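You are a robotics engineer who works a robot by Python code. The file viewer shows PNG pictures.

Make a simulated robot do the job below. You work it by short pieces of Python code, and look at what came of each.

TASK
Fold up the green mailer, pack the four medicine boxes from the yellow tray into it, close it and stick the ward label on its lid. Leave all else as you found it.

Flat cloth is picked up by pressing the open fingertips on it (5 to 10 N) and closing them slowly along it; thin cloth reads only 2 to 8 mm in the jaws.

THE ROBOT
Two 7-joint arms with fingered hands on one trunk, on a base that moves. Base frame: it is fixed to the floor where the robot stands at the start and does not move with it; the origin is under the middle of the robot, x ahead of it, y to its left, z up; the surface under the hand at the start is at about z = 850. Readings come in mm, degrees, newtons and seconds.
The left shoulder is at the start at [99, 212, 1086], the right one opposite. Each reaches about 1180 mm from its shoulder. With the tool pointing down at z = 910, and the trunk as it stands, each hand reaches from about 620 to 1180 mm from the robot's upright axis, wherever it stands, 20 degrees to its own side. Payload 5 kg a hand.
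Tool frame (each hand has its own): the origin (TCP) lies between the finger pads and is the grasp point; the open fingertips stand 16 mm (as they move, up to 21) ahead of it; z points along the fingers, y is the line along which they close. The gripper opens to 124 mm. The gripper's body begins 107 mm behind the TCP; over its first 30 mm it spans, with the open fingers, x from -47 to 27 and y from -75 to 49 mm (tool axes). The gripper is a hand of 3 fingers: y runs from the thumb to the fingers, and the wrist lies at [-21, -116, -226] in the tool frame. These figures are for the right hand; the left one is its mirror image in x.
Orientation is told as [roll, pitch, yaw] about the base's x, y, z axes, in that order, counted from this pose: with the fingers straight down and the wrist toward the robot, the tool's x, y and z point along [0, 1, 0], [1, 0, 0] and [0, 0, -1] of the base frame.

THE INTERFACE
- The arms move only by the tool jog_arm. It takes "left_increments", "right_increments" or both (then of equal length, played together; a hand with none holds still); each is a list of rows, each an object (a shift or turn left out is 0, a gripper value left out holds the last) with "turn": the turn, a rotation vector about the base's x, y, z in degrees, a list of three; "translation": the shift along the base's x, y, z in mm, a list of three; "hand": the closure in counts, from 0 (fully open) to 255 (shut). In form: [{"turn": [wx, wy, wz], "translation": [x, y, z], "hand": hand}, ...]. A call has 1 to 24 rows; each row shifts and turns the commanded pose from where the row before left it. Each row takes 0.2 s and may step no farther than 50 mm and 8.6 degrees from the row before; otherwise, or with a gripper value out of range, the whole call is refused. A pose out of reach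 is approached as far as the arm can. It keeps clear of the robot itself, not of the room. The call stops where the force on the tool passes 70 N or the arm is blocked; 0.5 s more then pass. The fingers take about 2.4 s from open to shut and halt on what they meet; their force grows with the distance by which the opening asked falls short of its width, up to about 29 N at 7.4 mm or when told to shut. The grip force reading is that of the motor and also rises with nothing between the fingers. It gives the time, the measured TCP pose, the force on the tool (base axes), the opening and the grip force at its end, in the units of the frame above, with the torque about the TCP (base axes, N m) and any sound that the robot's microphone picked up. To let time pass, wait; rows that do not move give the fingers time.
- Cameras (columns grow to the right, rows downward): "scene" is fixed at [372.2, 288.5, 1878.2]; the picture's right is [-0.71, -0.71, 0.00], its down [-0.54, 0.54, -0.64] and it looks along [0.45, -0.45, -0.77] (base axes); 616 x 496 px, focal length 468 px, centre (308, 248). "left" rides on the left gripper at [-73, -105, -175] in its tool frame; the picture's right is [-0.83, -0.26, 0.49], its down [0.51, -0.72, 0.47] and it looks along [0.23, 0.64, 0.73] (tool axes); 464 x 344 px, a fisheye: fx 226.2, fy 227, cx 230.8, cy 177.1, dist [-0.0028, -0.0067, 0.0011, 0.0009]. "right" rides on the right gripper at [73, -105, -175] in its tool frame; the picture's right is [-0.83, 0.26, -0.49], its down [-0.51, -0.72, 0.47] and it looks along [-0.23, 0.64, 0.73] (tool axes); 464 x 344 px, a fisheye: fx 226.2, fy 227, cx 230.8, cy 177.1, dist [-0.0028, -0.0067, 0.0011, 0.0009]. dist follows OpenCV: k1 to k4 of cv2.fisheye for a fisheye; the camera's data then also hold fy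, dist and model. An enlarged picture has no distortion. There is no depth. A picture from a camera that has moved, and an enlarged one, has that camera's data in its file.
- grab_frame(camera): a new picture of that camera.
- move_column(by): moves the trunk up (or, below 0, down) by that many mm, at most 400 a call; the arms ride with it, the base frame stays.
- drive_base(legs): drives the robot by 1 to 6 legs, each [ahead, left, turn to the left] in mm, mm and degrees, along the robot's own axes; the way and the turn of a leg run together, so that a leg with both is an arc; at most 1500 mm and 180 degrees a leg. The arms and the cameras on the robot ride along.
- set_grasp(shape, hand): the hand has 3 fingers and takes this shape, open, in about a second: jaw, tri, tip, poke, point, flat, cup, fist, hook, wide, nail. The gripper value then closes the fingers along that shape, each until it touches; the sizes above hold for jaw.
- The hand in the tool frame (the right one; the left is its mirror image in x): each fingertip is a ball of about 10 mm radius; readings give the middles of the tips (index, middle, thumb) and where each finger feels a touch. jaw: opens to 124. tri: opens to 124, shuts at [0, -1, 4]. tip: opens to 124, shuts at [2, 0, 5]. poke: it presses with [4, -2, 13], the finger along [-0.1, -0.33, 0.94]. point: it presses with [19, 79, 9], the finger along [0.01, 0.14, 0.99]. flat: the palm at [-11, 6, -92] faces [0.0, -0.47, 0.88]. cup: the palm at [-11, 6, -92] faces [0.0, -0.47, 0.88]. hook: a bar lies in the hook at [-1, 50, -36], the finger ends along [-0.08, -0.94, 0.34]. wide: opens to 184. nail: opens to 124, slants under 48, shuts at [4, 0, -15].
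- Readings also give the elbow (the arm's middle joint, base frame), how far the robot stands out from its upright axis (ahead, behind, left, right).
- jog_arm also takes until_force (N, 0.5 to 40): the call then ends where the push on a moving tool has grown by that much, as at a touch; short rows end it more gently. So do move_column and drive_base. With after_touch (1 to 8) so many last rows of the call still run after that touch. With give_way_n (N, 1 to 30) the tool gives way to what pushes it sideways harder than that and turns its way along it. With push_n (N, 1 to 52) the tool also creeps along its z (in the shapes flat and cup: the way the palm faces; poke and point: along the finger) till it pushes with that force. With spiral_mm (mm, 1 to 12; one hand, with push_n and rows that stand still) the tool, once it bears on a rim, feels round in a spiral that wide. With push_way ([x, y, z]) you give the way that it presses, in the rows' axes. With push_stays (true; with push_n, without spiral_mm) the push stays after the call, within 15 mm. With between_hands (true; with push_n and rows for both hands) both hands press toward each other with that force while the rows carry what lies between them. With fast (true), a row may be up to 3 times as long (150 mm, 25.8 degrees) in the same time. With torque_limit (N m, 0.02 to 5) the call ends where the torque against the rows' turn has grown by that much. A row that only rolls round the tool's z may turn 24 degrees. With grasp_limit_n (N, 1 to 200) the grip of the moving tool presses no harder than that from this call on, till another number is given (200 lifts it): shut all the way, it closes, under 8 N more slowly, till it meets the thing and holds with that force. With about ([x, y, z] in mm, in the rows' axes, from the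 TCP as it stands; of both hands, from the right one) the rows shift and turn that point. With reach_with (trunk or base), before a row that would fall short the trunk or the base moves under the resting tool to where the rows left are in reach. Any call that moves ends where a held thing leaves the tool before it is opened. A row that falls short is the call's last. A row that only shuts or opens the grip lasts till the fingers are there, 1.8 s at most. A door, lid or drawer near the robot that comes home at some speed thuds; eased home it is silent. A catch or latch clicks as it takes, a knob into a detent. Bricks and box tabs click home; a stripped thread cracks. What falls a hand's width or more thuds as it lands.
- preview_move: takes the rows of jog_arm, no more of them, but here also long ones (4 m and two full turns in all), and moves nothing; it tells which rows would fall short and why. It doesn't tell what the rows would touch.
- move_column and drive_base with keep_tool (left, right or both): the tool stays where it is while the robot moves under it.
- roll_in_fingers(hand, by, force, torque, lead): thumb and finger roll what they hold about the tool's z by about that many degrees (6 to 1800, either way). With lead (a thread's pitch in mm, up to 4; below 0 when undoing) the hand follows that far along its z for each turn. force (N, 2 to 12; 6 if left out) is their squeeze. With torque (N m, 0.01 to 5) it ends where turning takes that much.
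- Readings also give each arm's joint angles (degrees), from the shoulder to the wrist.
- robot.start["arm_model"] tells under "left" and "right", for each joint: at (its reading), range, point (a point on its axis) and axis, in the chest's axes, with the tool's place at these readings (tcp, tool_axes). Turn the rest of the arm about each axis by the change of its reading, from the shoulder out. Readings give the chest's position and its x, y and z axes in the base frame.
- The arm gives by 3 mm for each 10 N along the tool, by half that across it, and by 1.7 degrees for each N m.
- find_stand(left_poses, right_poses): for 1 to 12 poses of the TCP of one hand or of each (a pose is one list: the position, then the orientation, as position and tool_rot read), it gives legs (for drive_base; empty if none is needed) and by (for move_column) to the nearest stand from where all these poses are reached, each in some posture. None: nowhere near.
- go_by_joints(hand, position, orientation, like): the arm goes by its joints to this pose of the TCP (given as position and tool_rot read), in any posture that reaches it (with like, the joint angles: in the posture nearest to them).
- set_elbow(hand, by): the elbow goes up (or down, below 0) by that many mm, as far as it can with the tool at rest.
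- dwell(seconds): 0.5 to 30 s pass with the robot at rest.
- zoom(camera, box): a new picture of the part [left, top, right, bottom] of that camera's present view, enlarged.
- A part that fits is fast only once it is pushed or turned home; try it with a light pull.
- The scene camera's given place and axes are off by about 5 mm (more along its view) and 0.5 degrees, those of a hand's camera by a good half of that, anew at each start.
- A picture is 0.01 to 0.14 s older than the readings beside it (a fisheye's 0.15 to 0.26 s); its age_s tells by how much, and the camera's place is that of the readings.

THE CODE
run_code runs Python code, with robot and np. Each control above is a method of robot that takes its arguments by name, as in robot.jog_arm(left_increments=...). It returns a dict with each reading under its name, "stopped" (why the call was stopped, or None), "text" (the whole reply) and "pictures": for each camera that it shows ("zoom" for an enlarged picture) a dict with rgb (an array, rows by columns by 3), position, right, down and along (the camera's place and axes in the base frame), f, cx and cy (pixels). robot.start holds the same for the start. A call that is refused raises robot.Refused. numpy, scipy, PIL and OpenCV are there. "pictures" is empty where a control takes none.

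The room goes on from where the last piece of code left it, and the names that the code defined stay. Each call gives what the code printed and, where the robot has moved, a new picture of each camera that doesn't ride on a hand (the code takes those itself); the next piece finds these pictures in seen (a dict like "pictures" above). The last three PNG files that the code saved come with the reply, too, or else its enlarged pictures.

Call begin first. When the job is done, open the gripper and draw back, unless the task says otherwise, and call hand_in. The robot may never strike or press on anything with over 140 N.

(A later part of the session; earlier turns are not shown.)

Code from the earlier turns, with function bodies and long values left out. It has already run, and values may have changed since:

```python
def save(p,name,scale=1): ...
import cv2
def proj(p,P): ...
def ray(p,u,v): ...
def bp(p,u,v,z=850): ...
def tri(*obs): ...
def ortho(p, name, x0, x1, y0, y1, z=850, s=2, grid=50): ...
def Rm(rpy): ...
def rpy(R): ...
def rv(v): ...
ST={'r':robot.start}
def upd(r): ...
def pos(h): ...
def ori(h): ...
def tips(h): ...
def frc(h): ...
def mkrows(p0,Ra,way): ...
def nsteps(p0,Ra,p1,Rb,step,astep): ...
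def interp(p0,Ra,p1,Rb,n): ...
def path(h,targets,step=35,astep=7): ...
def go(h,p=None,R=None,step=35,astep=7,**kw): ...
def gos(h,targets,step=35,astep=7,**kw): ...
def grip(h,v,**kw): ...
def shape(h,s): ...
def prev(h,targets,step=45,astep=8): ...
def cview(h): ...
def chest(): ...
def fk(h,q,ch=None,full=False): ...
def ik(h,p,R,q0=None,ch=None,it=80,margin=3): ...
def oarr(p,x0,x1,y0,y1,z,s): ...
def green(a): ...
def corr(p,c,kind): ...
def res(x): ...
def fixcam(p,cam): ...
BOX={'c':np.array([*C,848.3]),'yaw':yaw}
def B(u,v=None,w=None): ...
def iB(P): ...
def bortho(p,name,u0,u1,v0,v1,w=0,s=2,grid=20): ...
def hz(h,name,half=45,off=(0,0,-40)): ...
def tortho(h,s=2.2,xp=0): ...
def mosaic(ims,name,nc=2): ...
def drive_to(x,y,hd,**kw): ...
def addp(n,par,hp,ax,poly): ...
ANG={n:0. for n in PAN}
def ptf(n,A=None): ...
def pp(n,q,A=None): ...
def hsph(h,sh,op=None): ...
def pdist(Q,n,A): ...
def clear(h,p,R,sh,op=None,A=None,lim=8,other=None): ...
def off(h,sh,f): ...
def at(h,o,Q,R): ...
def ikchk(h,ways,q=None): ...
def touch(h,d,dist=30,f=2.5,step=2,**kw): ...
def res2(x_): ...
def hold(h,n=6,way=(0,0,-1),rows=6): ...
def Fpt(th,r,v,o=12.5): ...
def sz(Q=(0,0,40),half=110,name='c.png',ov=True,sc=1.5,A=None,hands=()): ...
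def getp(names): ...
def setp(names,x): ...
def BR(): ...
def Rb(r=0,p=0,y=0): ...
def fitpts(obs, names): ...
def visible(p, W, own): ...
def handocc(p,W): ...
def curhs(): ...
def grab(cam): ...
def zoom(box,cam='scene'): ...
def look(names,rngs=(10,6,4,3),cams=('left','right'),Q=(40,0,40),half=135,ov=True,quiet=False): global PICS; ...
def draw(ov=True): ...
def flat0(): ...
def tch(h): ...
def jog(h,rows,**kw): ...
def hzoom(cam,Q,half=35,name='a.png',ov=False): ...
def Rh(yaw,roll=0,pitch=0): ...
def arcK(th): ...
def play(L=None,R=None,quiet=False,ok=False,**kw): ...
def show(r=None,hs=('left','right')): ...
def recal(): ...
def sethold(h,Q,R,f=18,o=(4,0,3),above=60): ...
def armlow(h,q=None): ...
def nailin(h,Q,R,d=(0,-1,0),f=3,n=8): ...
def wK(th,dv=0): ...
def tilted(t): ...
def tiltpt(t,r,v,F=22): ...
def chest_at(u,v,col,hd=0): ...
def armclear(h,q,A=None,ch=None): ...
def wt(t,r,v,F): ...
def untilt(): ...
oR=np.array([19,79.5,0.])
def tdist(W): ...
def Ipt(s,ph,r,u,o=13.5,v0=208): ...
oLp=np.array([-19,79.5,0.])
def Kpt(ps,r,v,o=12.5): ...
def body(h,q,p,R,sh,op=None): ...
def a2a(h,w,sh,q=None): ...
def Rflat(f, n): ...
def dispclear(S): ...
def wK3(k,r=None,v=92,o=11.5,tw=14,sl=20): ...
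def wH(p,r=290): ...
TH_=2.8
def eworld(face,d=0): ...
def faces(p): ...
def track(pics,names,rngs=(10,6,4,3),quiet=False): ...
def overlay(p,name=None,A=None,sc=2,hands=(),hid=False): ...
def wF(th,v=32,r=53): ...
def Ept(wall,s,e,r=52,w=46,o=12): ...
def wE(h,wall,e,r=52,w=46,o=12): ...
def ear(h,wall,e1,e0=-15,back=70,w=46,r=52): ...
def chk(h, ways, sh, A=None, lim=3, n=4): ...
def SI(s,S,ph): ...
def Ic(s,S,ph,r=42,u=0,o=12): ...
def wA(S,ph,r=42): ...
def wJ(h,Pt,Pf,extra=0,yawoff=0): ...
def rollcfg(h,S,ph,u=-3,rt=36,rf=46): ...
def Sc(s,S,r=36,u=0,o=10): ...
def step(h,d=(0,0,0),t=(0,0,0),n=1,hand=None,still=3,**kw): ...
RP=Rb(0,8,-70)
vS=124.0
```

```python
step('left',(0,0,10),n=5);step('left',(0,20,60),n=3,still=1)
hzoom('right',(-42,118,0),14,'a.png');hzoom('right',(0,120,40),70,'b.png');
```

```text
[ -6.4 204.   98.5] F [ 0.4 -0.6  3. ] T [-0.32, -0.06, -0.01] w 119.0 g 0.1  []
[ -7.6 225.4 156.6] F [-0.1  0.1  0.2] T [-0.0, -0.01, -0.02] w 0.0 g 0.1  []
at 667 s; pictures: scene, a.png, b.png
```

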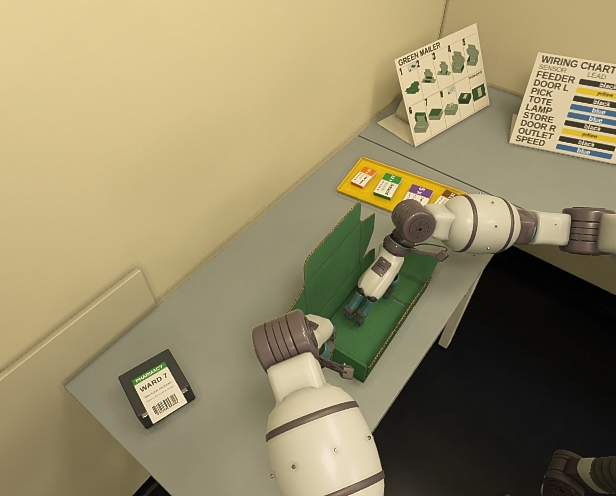

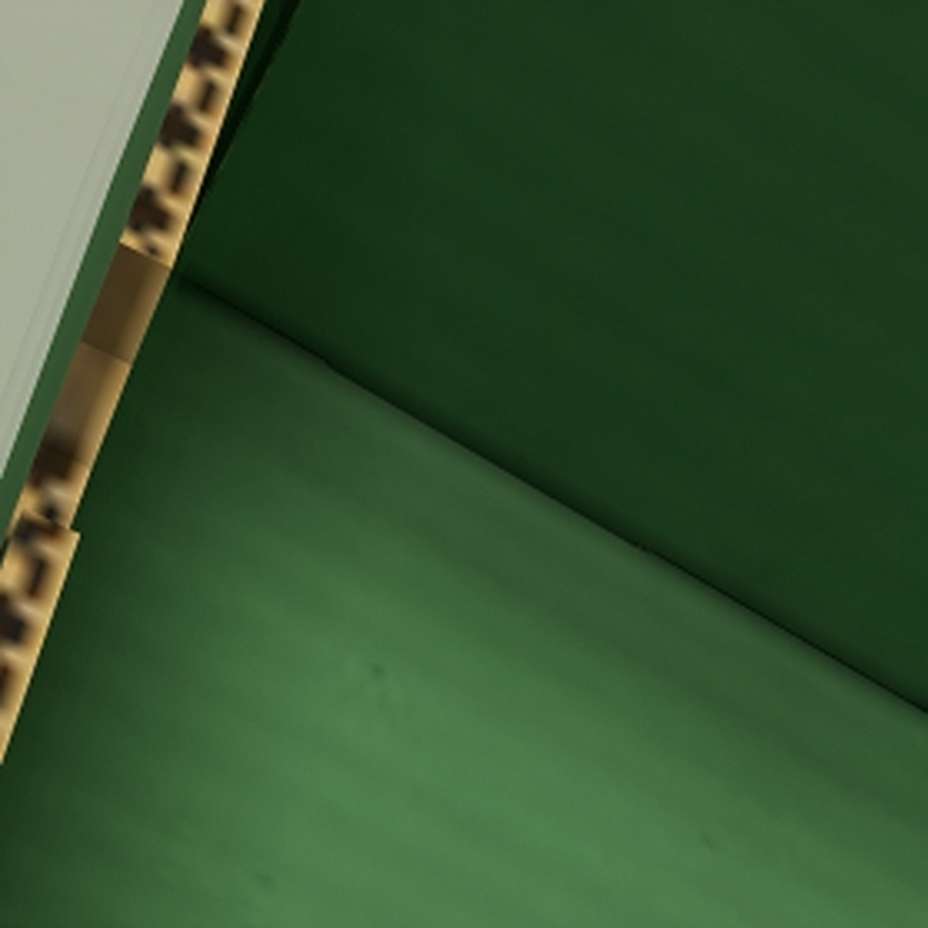

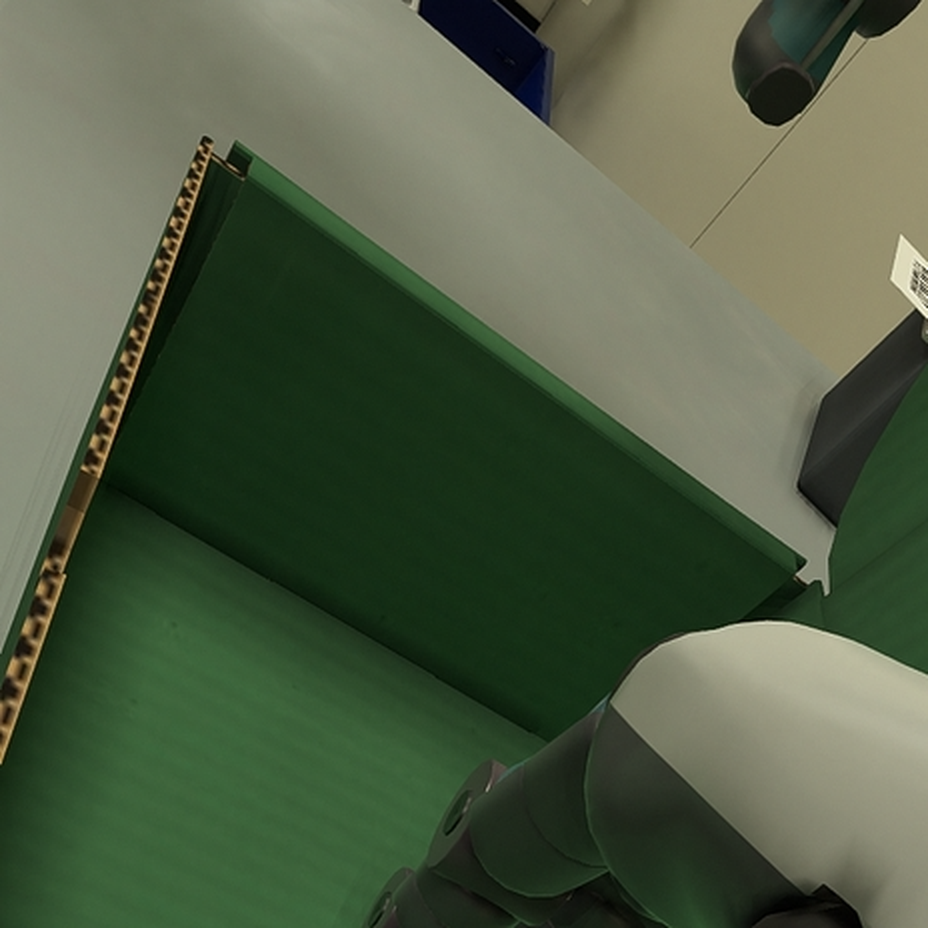

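```python
ANG['SL']=88
jog('right',[(0,0,8),(0,0,30),(0,0,35),(0,0,35),(-5,-20,20)])
go('right',*at('right',(4,0,3),(-90,-260,170),Rb(0,-10,45)),quiet=True)
shape('right','point');shape('left','jaw');r=grip('left',110);print(r['left_fingertips'])
look(['x','y','yaw','F','K','lid','SL','IR'],Q=(0,-40,50),half=130,rngs=(8,5,3))
RUl=Rh(-78,3,-1.2);w=at('left',(-4,0,3),(0,46,11),RUl)
print({k:v for k,v in clear('left',*w,'jaw',70,A=SI(-1,90,100),lim=25).items() if not k.startswith(('table','base'))})
sethold('left',(0,46),RUl,f=18,above=120)
oth=('left',pos('left'),ori('left'),'jaw',70)
for wall in 'FK':
    q=None
    for e in(-12,0,30,60,90,133):
        w=wE('right',wall,e,52,35);A={wall+'eR':max(e,0)}
        if wall=='K': A['FeR']=93
        q,er,_=ik('right',*w,q);print(wall,e,q.round(),round(er),clear('right',*w,'point',A=A,lim=5,other=oth))
```

```text
[  0.2 -77.6 144. ] F [-0.9  0.3  0.2] tch None 
right box [ -88.1 -261.8  174.8] rot [ 0.2 -9.9 45. ] F [-1.3 -1.1  0.2] w 0.1 g 0.1 point J [32, 58, -19, 123, 69, -60, -4]
[[19.2, 81.8, -1.9], [-14.2, -10.7, -63.2], [25.1, 41.4, -33.3]]
left box [ -7.4 226.  156.2] rot [  0.2   8.1 -70.1] F [ 0.1 -0.3  1.4] w 112.3 g 0.1 jaw J [64, 49, -46, 98, 82, -80, -35]
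[[-8.8, 70.4, 3.9], [14.9, 62.0, 5.2], [-2.2, -66.9, 3.9]]
left box [ -7.4 226.  156.2] rot [  0.2   8.1 -70.1] F [-0.7 -0.1 -0.3] w 70.3 g 0.2 jaw J [64, 49, -46, 98, 82, -80, -35]
[[-8.1, 44.7, 4.8], [15.2, 45.0, 4.8], [-0.8, -45.0, 4.5]]
{'x': 711.3, 'y': -235.4, 'yaw': 9.7, 'F': 84.9, 'K': 86.0, 'lid': 0.4, 'SL': 86.3, 'IR': 17.5} n 1292 med 0.33
{'FeL:th1': 10.6, 'FeL:th2': 13.6, 'FeL:th3': 14.5, 'FeL:thT': 18.2, 'KeL:th1': 19.9, 'KeL:th2': 17.3, 'KeL:th3': 16.9, 'KeL:thT': 17.0, 'SL:th1': 19.3, 'SL:th2': 20.9, 'SL:th3': 20.9, 'SL:thT': 23.4, 'PL:th1': 14.9, 'PL:th2': 17.9, 'IL:th1': 13.6, 'IL:th2': 15.2, 'IL:th3': 15.2, 'IL:thT': 17.7, 'IR:md1': 24.5, 'IR:md2': 24.5}
[ 2.1 45.5 18.8] F [-0.9 -0.9 15.8] tch [array([-1.3, -4. ,  2.9]), None, array([-12.7,  95.7,   2.3])] 
F -12 [  9.  53. -20. 126.  40. -42.   8.] 0 {}
F 0 [ 11.  54. -21. 124.  41. -41.   8.] 0 {'FeR:ix2': 1.1, 'FeR:ix3': -0.3, 'FeR:ixT': -1.7}
F 30 [ 26.  60. -34. 115.  66. -35. -14.] 0 {'FeR:ix2': 3.0, 'FeR:ix3': 0.9, 'FeR:ixT': -1.2}
F 60 [ 34.  55. -36. 105.  86. -44. -39.] 0 {'FeR:ix3': 2.7, 'FeR:ixT': 0.1}
F 90 [ 40.  47. -35.  96.  92. -58. -55.] 0 {'FeR:ix3': 4.7, 'FeR:ixT': 1.7}
F 133 [ 46.  41. -38.  89.  96. -67. -65.] 0 {'FeR:ixT': 3.9}
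K -12 [ 66.  29. -41.  47. 100. -84. -90.] 0 {}
K 0 [ 65.  30. -42.  50. 101. -83. -89.] 0 {'KeR:ix2': -1.2, 'KeR:ix3': -1.2, 'KeR:ixT': -0.7}
K 30 [ 58.  35. -39.  63. 101. -78. -81.] 0 {'KeR:ix2': 2.0, 'KeR:ix3': 0.8, 'KeR:ixT': -0.4}
K 60 [ 52.  38. -36.  74.  98. -72. -73.] 0 {'KeR:ix3': 2.9, 'KeR:ixT': 0.5}
K 90 [ 47.  40. -35.  83.  94. -66. -63.] 0 {'KeR:ix3': 4.8, 'KeR:ixT': 1.7}
K 133 [ 45.  39. -35.  89.  87. -59. -52.] 0 {'KeR:ixT': 3.4}
at 681 s; pictures: scene, a.png, b.png, c.png
```

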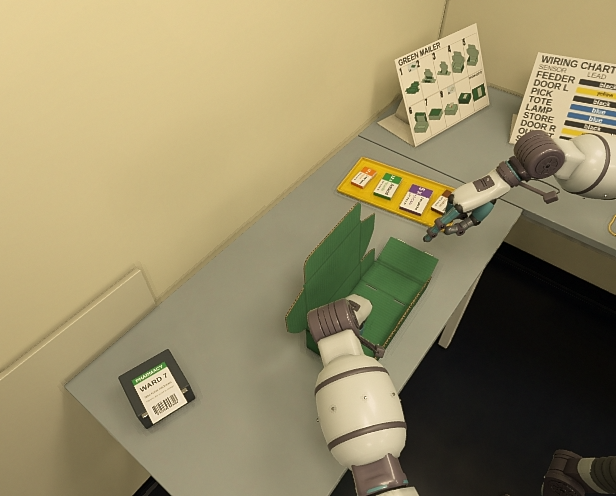

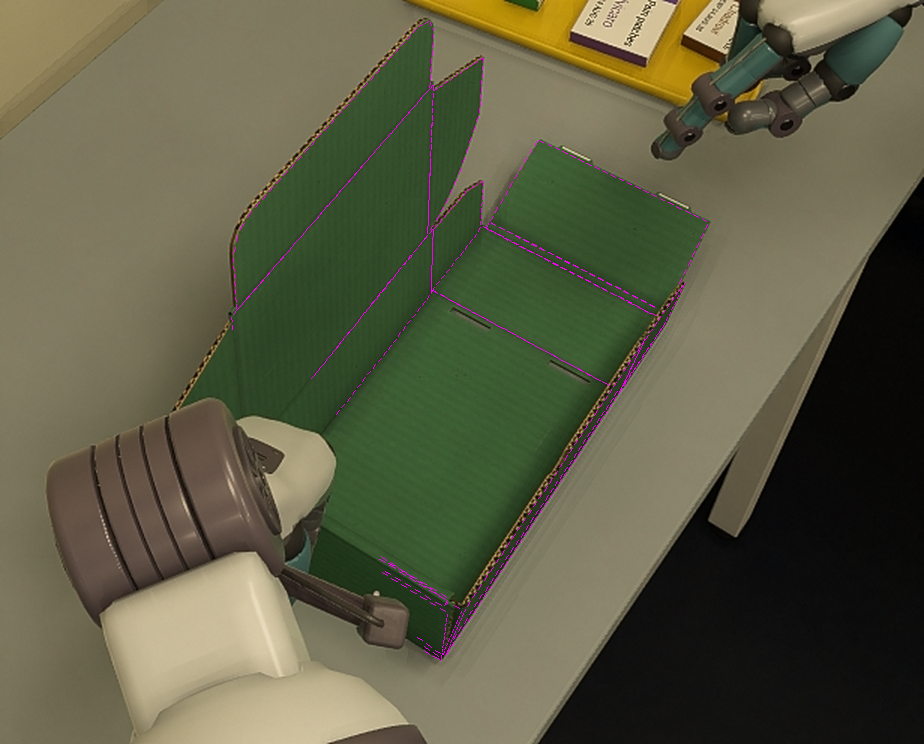

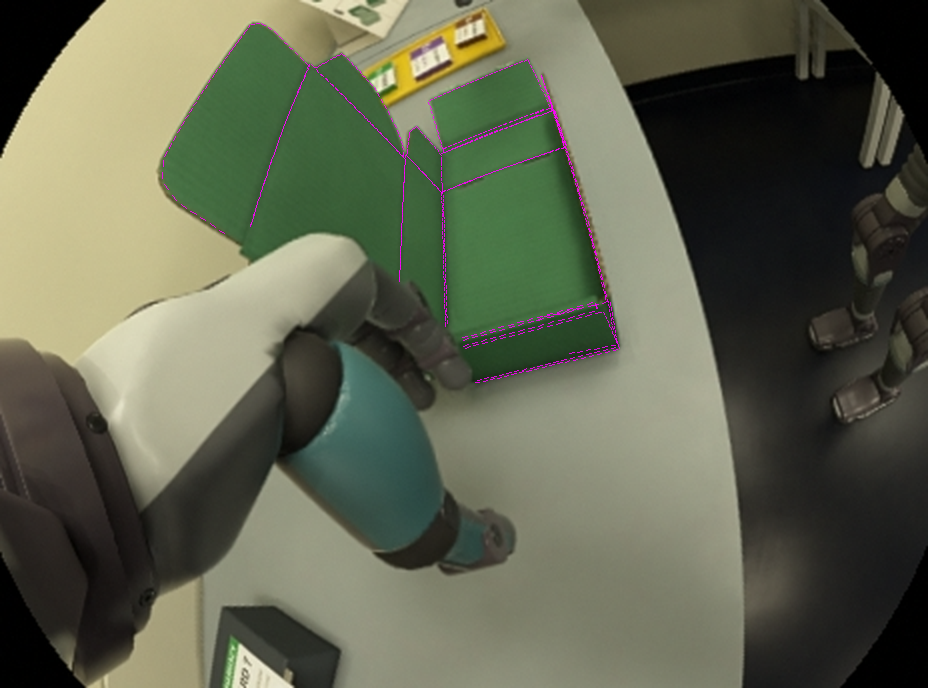

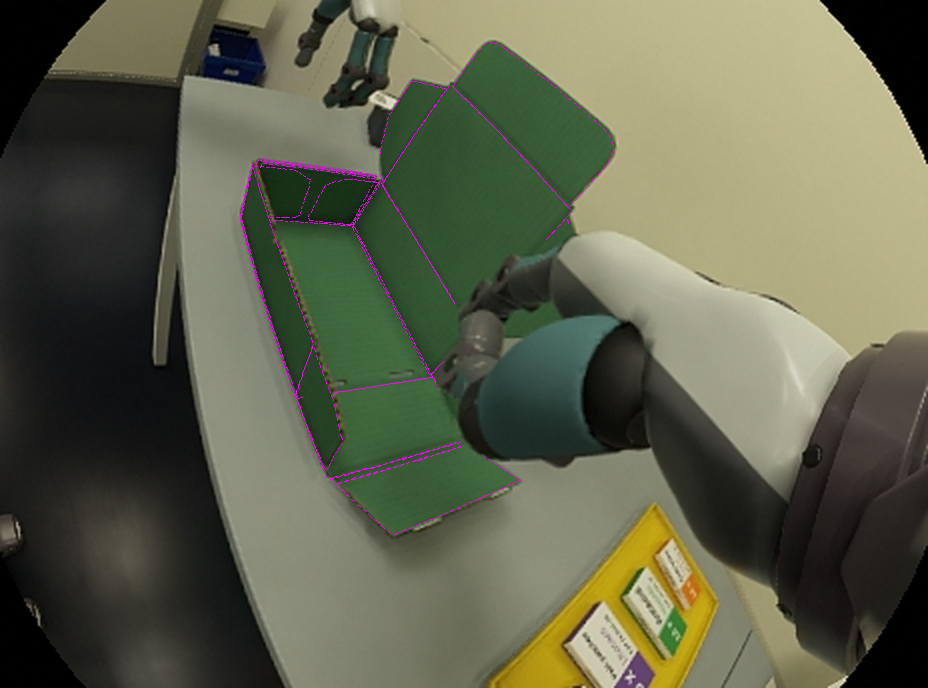

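```python
track([grab('left'),grab('right')],['x','y','yaw'],(5,3))
w=wE('right','F',-22,52,35);T=[(w[0]+[0,0,90],w[1]),w];c=chk('right',T,'point');print(c);assert not c
gos('right',T,quiet=True)
ear('right','F',131,e0=-14,w=35,back=72)
ANG['FeR']=91;look(['FeR','F'],Q=(0,-110,50),half=70,rngs=(12,8,5,3))
w0=wE('right','K',-16,52,36);R_=w0[1]
T=[at('right',oR,(-25,-175,120),Rb(0,-15,65)),at('right',oR,(20,-240,120),R_),at('right',oR,(108,-240,100),R_),at('right',oR,(108,-225,38),R_),w0]
c=chk('right',T,'point');print(c);assert not c
gos('right',T,quiet=True)
ear('right','K',130,e0=-10,w=36,back=72)
ANG['KeR']=91;look(['x','y','yaw','FeR','KeR','F','K'],Q=(0,-110,50),half=70,rngs=(12,8,5,3))
```

```text
{'x': 713.0, 'y': -235.3, 'yaw': 9.7} n 534 med 0.38
{}
peak [ -33.9 -100.5   33.5] [-32.4 -97.9  35. ] [array([-39.9, -91.3,  27.4]), None, None] [ 0.2 -1.  -0.3]
None
{'FeR': 89.1, 'F': 84.1} n 732 med 0.66
{}
peak [  30.6 -100.9   35.3] [ 32.  -98.8  36. ] [array([ 38.8, -92.6,  30.4]), None, None] [-1.4 -0.8 -0.1]
None
{'x': 711.2, 'y': -234.6, 'yaw': 9.7, 'FeR': 87.7, 'KeR': 89.1, 'F': 85.3, 'K': 86.0} n 742 med 0.4
at 706 s; pictures: scene, a.png, b.png, c.png
```

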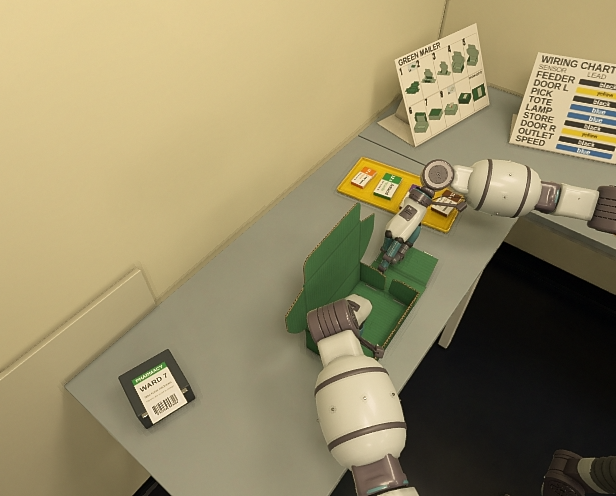

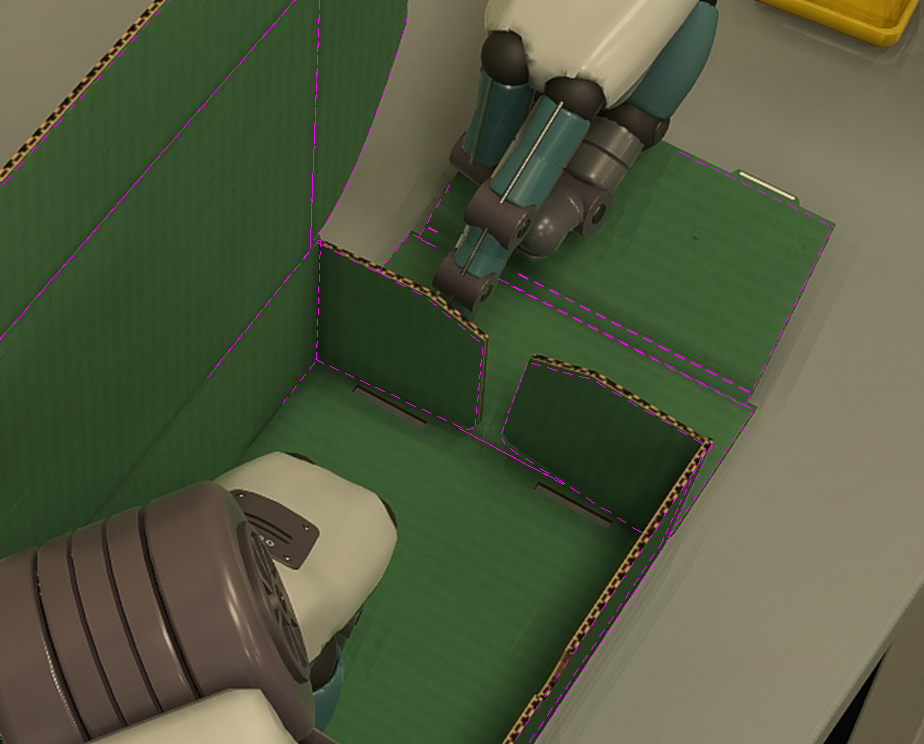

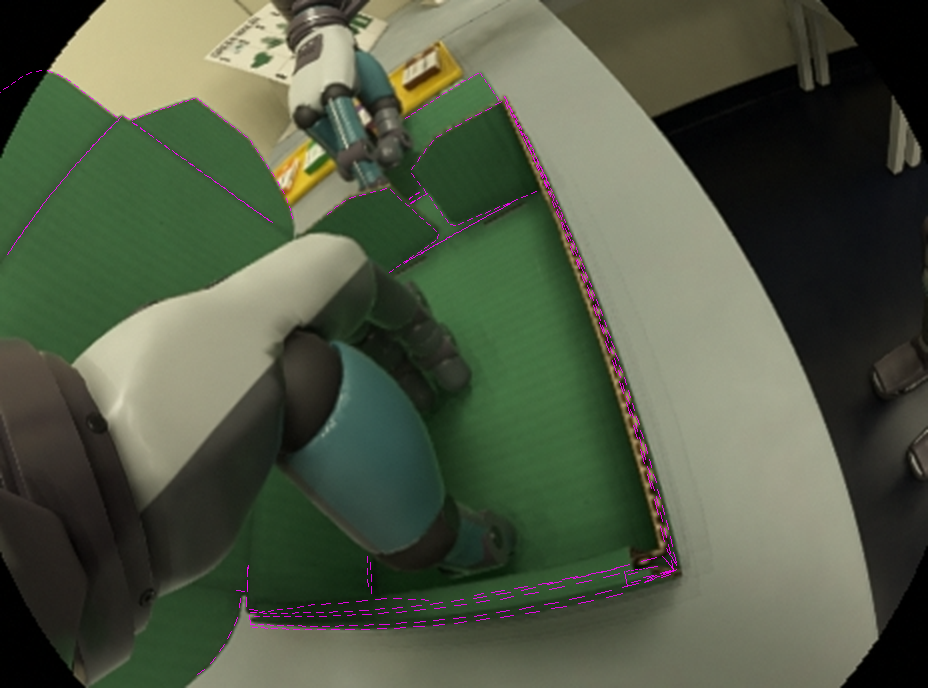

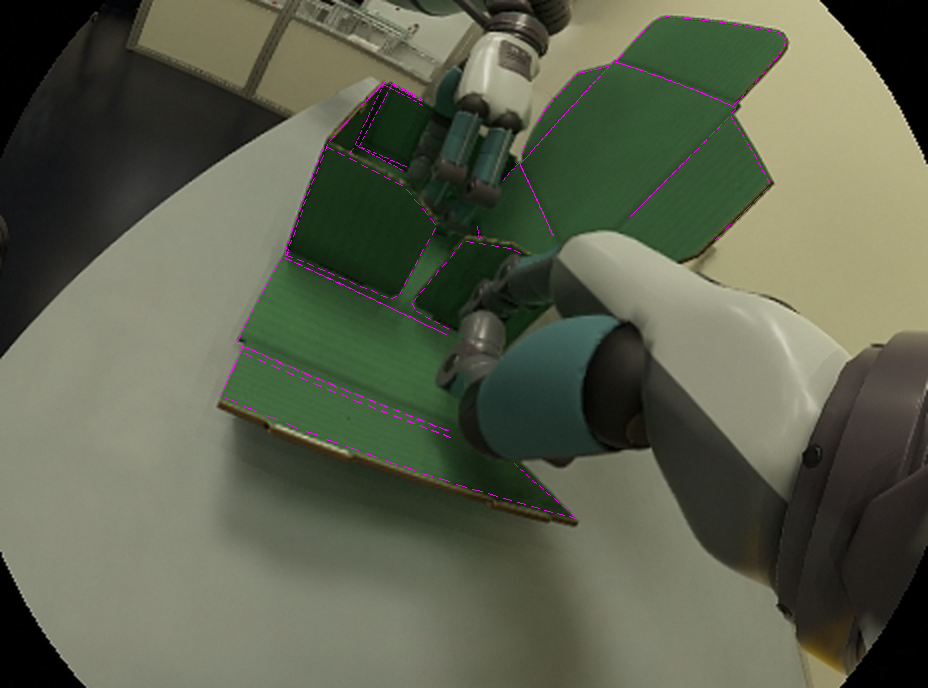

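```python
T=[at('right',oR,(15,-170,110),Rb(0,-15,75)),at('right',oR,(0,-290,130),Rb(0,-15,68))]
c=chk('right',T,'point');assert not c;gos('right',T,quiet=True)
shape('right','flat')
oRf=np.array([-15.2,128,-20.5])
def wA(S,ph,r=42): return at('right',oRf,Ic(-1,S,ph,r,12,11.5),Rb(0,np.interp(S,[0,30,85],[-21,-20,-8]),68))
TRAY=np.array([[1099,-558],[1148,-745],[779,-836],[742,-652]],np.float32)
def trayclear(S):
    d=np.array([max(0,-cv2.pointPolygonTest(TRAY,(float(a[0]),float(a[1])),True)) for a in S]);return round(float((np.hypot(d,np.maximum(0,S[:,2]-880))-S[:,3]).min()))
w=wA(0,37,50)
T=[(w[0]+BR()@[-10,-45,40],w[1]),(w[0]+BR()@[-10,-38,-1],w[1]),(w[0]+BR()@[0,-6,-3],w[1])]
c=chk('right',T,'flat');tc=[trayclear(body('right',ik('right',*t)[0],*t,'flat')) for t in T];print(c,tc);assert not c and min(tc)>5
gos('right',T,step=15,quiet=True)
cfg=[(S,np.interp(S,[0,8,20,50],[37,52,62,64]),np.interp(S,[0,8,20],[50,46,42])) for S in list(np.arange(0,20,2))+list(np.arange(20,56,3))]
play(R=[wA(*c) for c in cfg]);print(tch('right'))
ANG.update(SI(-1,53,64));look(['x','y','yaw','SR','IR','F','K'],Q=(0,-130,70),half=80,rngs=(15,10,6,3))
```

```text
right box [ -11.5 -368.4  109.9] rot [ -0.1 -15.1  68.2] F [ 0.4  0.  -0.7] w 0.0 g 0.1 flat J [41, 57, -26, 91, 104, -65, -60]
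[[16.3, 118.4, -29.1], [-14.1, 127.7, -20.0], [52.8, 69.1, -58.2]]
{} [55, 15, 13]
right box [ -47.3 -269.8   57.3] rot [  0.1 -15.4  67.7] F [ 0.2 -1.  -0.4] w 119.1 g 0.1 flat J [38, 54, -32, 100, 96, -55, -52]
[None, array([  10.8, -154.7,  113.7]), None]
{'x': 710.9, 'y': -234.1, 'yaw': 9.8, 'SR': 54.9, 'IR': 24.5, 'F': 85.0, 'K': 85.9} n 985 med 0.41
at 718 s; pictures: scene, a.png, b.png, c.png
```

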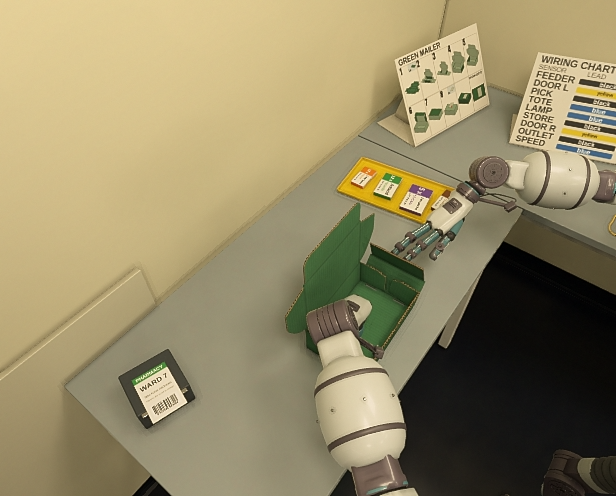

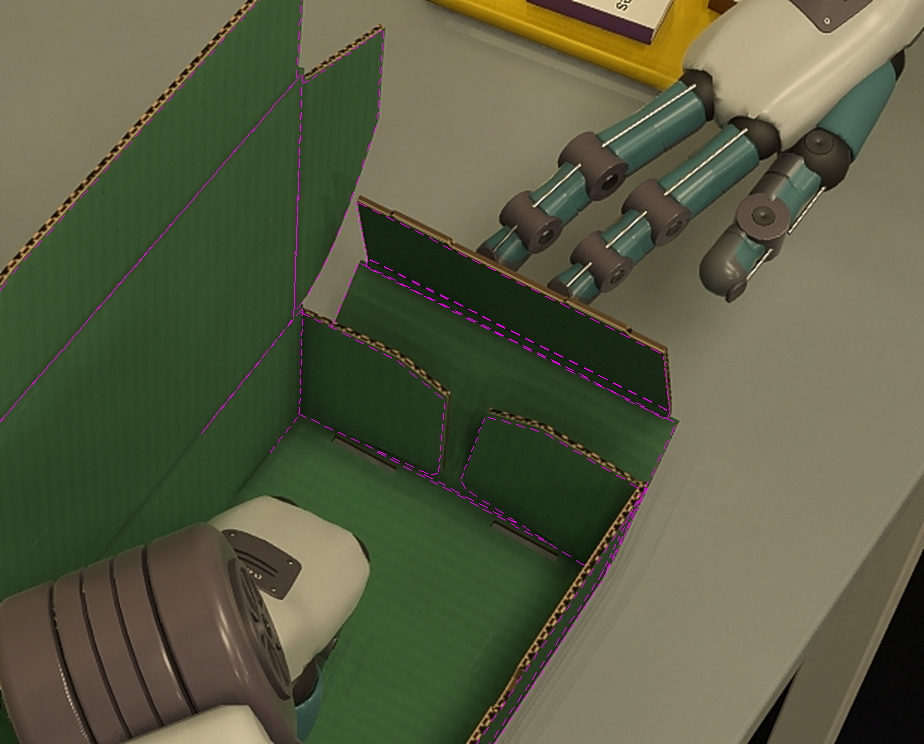

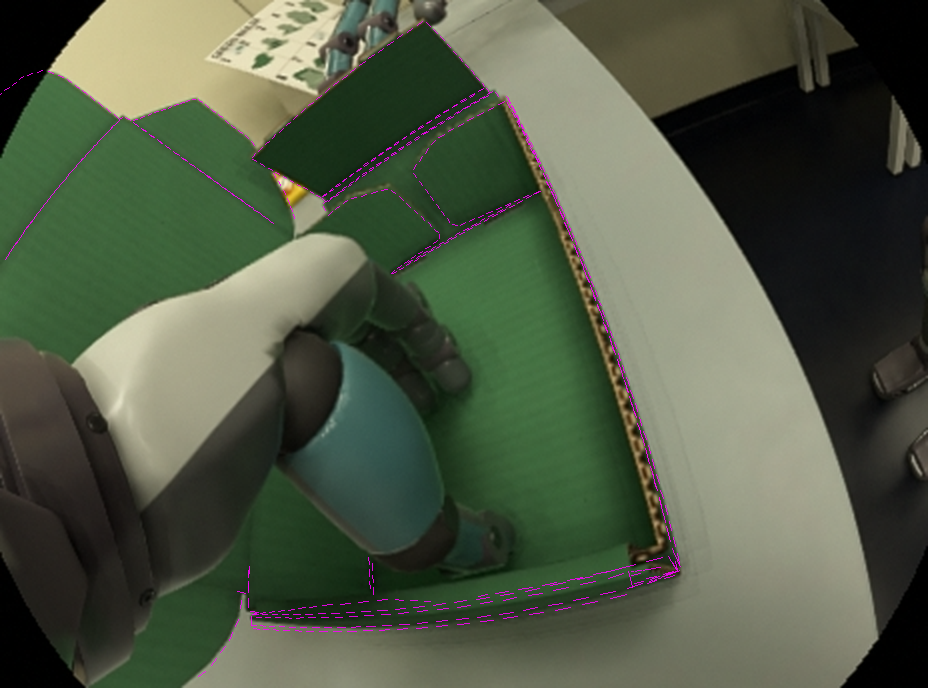

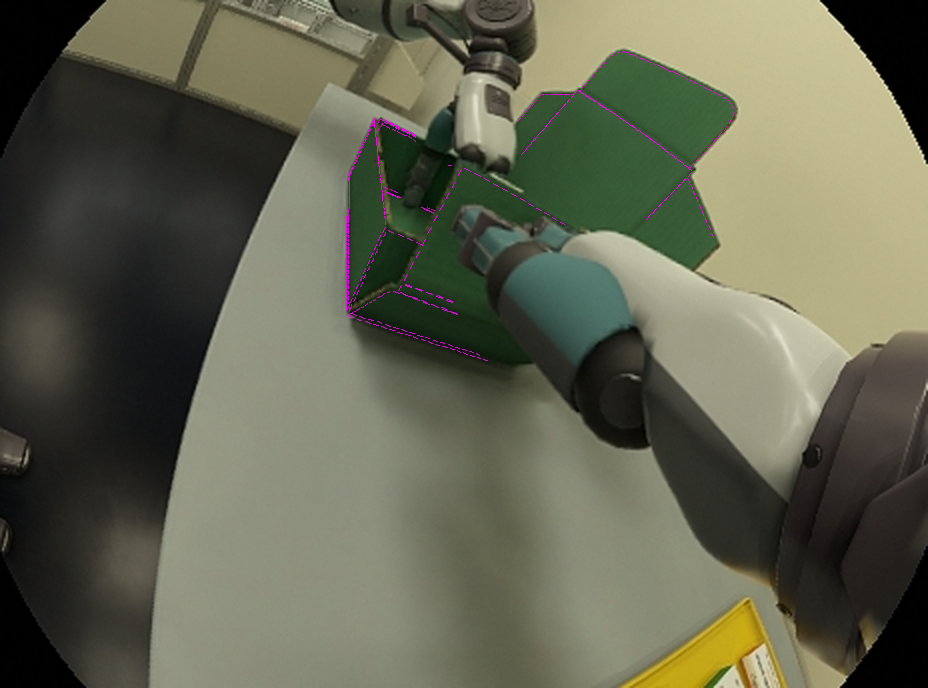

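```python
show()
print(ANG, BOX)
```

```text
left box [ 2.8 47.1 18. ] rot [  2.8  -0.7 -78.3] F [-1.9 -0.1 16.2] w 68.8 g 0.1 jaw J [57, 34, -51, 91, 74, -66, -42]
right box [ -47.2 -270.1   57.3] rot [  0.1 -15.3  67.7] F [-0.3 -1.5  0.6] w 119.1 g 0.0 flat J [38, 54, -32, 100, 96, -55, -52]
{'base': 0.0, 'F': 85.04781809066353, 'K': 85.9098856695225, 'lid': 0.40126132090725786, 'T': 1.567379414518616, 'FeL': 91.14289830297155, 'KeL': 93.81915544904845, 'DL': -0.12913364377306363, 'SL': 86.27335412404328, 'PL': 90, 'IL': 90, 'FeR': 87.67298030155467, 'KeR': 89.06684887273889, 'DR': 0.0, 'SR': 54.89152985922304, 'PR': 33.28, 'IR': 24.53846479428354} {'c': array([ 710.9, -234.1,  850.8]), 'yaw': 9.793535180329723, 'pitch': 0, 'roll': 0}
at 718 s; pictures: none, as the robot has not moved
```

```python
play(R=[wA(S,64,42) for S in np.arange(56,87,3)]+[wA(88,68,42),wA(89,72,42)])
ANG.update(SI(-1,88,70))
look(['SR','PR','IR'],Q=(0,-80,50))
```

```text
right box [ -48.9 -197.7   71.1] rot [ 0.3 -8.  67.8] F [ 0.1 -0.5  0.8] w 119.1 g 0.1 flat J [45, 50, -39, 105, 82, -60, -35]
{'SR': 88.9, 'PR': 55.7, 'IR': 7.5} n 875 med 0.55
at 722 s; pictures: scene, a.png, b.png, c.png
```

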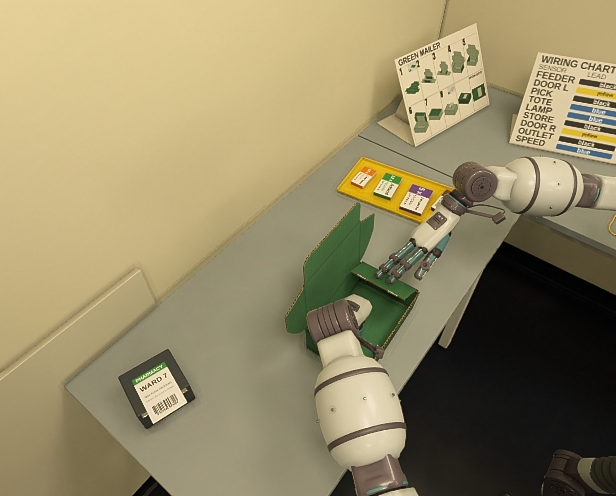

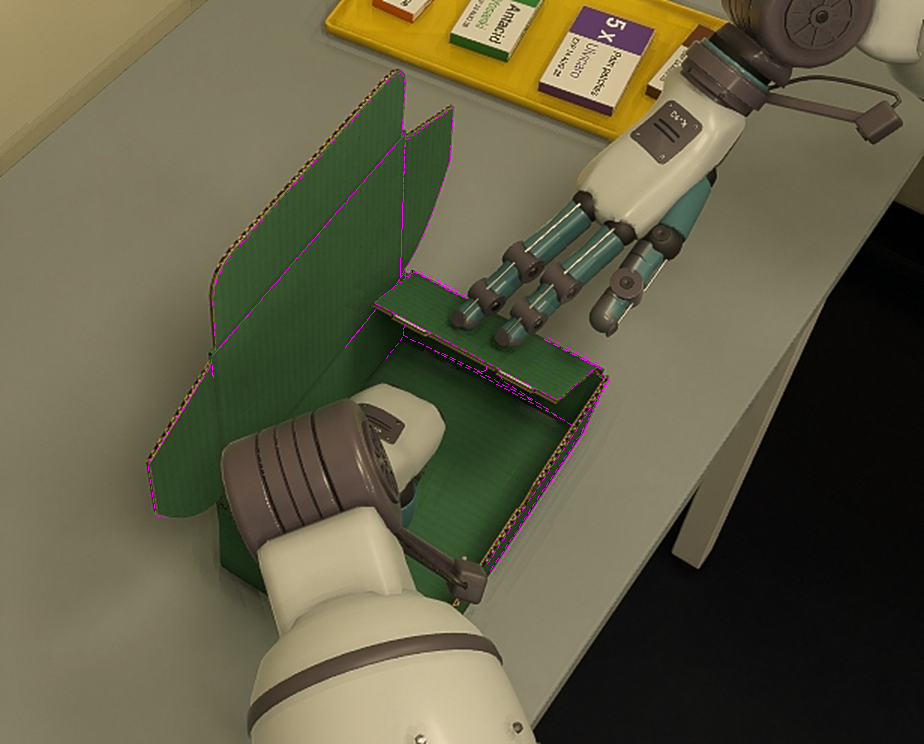

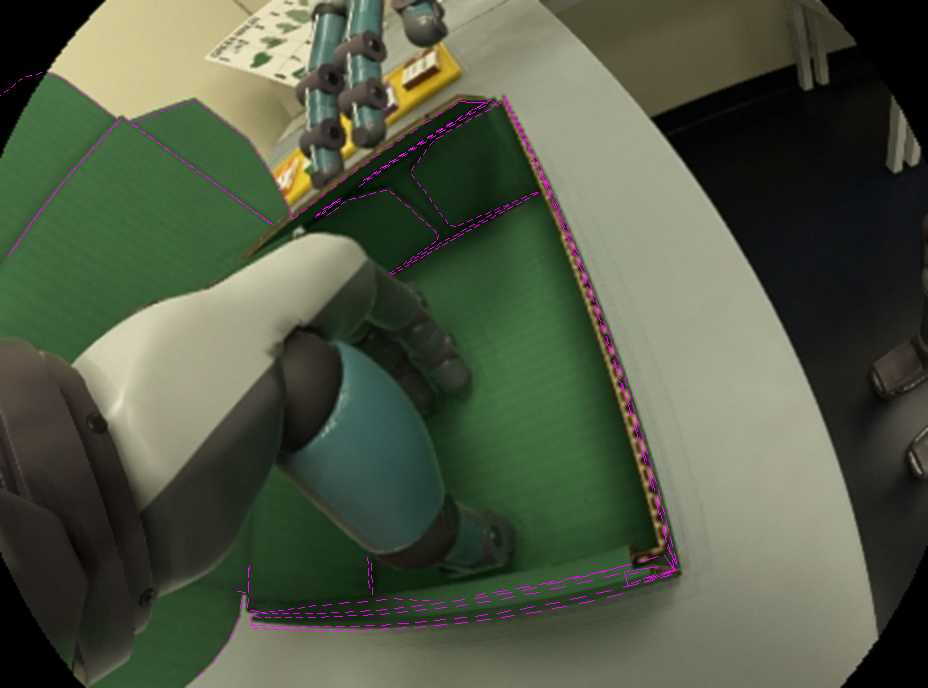

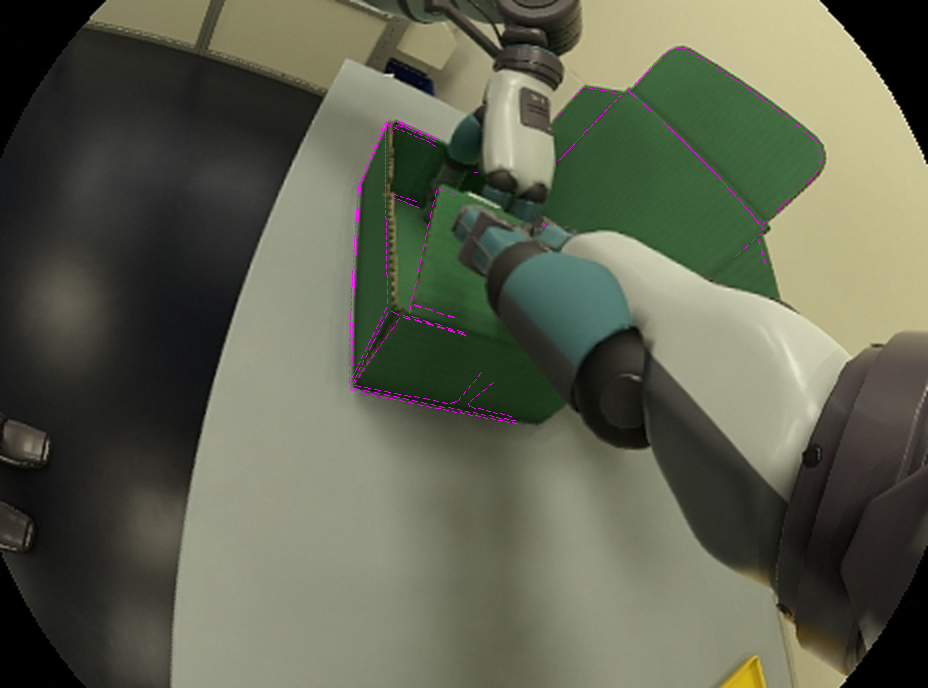

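```python
play(R=[wA(S,np.interp(S,[45,85],[36,66]),42) for S in np.arange(85,38,-4)])
gos('right',[at('right',oRf,(0,-290,120),Rb(0,-20,68))])
shape('right','jaw');grip('right',94)
ANG.update(SI(-1,57,42))
look(['SR','PR','IR'],Q=(0,-80,50))
q=np.array(ST['r']['right_joints']) if 'right_joints' in ST['r'] else None
print([k for k in ST['r'].keys() if k.startswith('right')])
```

```text
right box [ -44.8 -311.8   34.2] rot [  0.  -17.2  68.1] F [0.1 0.3 0.7] w 119.1 g 0.0 flat J [34, 55, -29, 95, 103, -56, -61]
right box [ -57.2 -388.7   57.5] rot [ -0.1 -20.3  68.1] F [ 0.3 -0.5  0.5] w 119.1 g 0.2 flat J [30, 60, -22, 92, 114, -59, -71]
right box [ -56.9 -388.8   57. ] rot [  0.  -19.9  68.1] F [ 0.4 -0.3 -0.3] w 117.6 g 0.2 jaw J [30, 60, -22, 92, 113, -59, -71]
[[8.6, 72.9, 3.1], [-16.0, 75.2, 4.9], [11.3, -64.2, 4.8]]
right box [ -56.9 -388.5   57.1] rot [ -0. -20.  68.] F [ 0.1 -0.5  0.6] w 78.1 g 0.1 jaw J [30, 60, -22, 92, 113, -59, -71]
{'SR': 57.0, 'PR': 49.0, 'IR': -14.8} n 1071 med 0.37
['right_position', 'right_tool_rot', 'right_ft_force', 'right_wrist_torque', 'right_width', 'right_grasp_force', 'right_shape', 'right_fingertips', 'right_joint angles', 'right_elbow', 'right_mean force', "right joints allow a turn about the tool's z of", 'right hand out of reach, approached as far as the arm can', 'right_touch', 'right_still pressing with']
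at 729 s; pictures: scene, a.png, b.png, c.png
```

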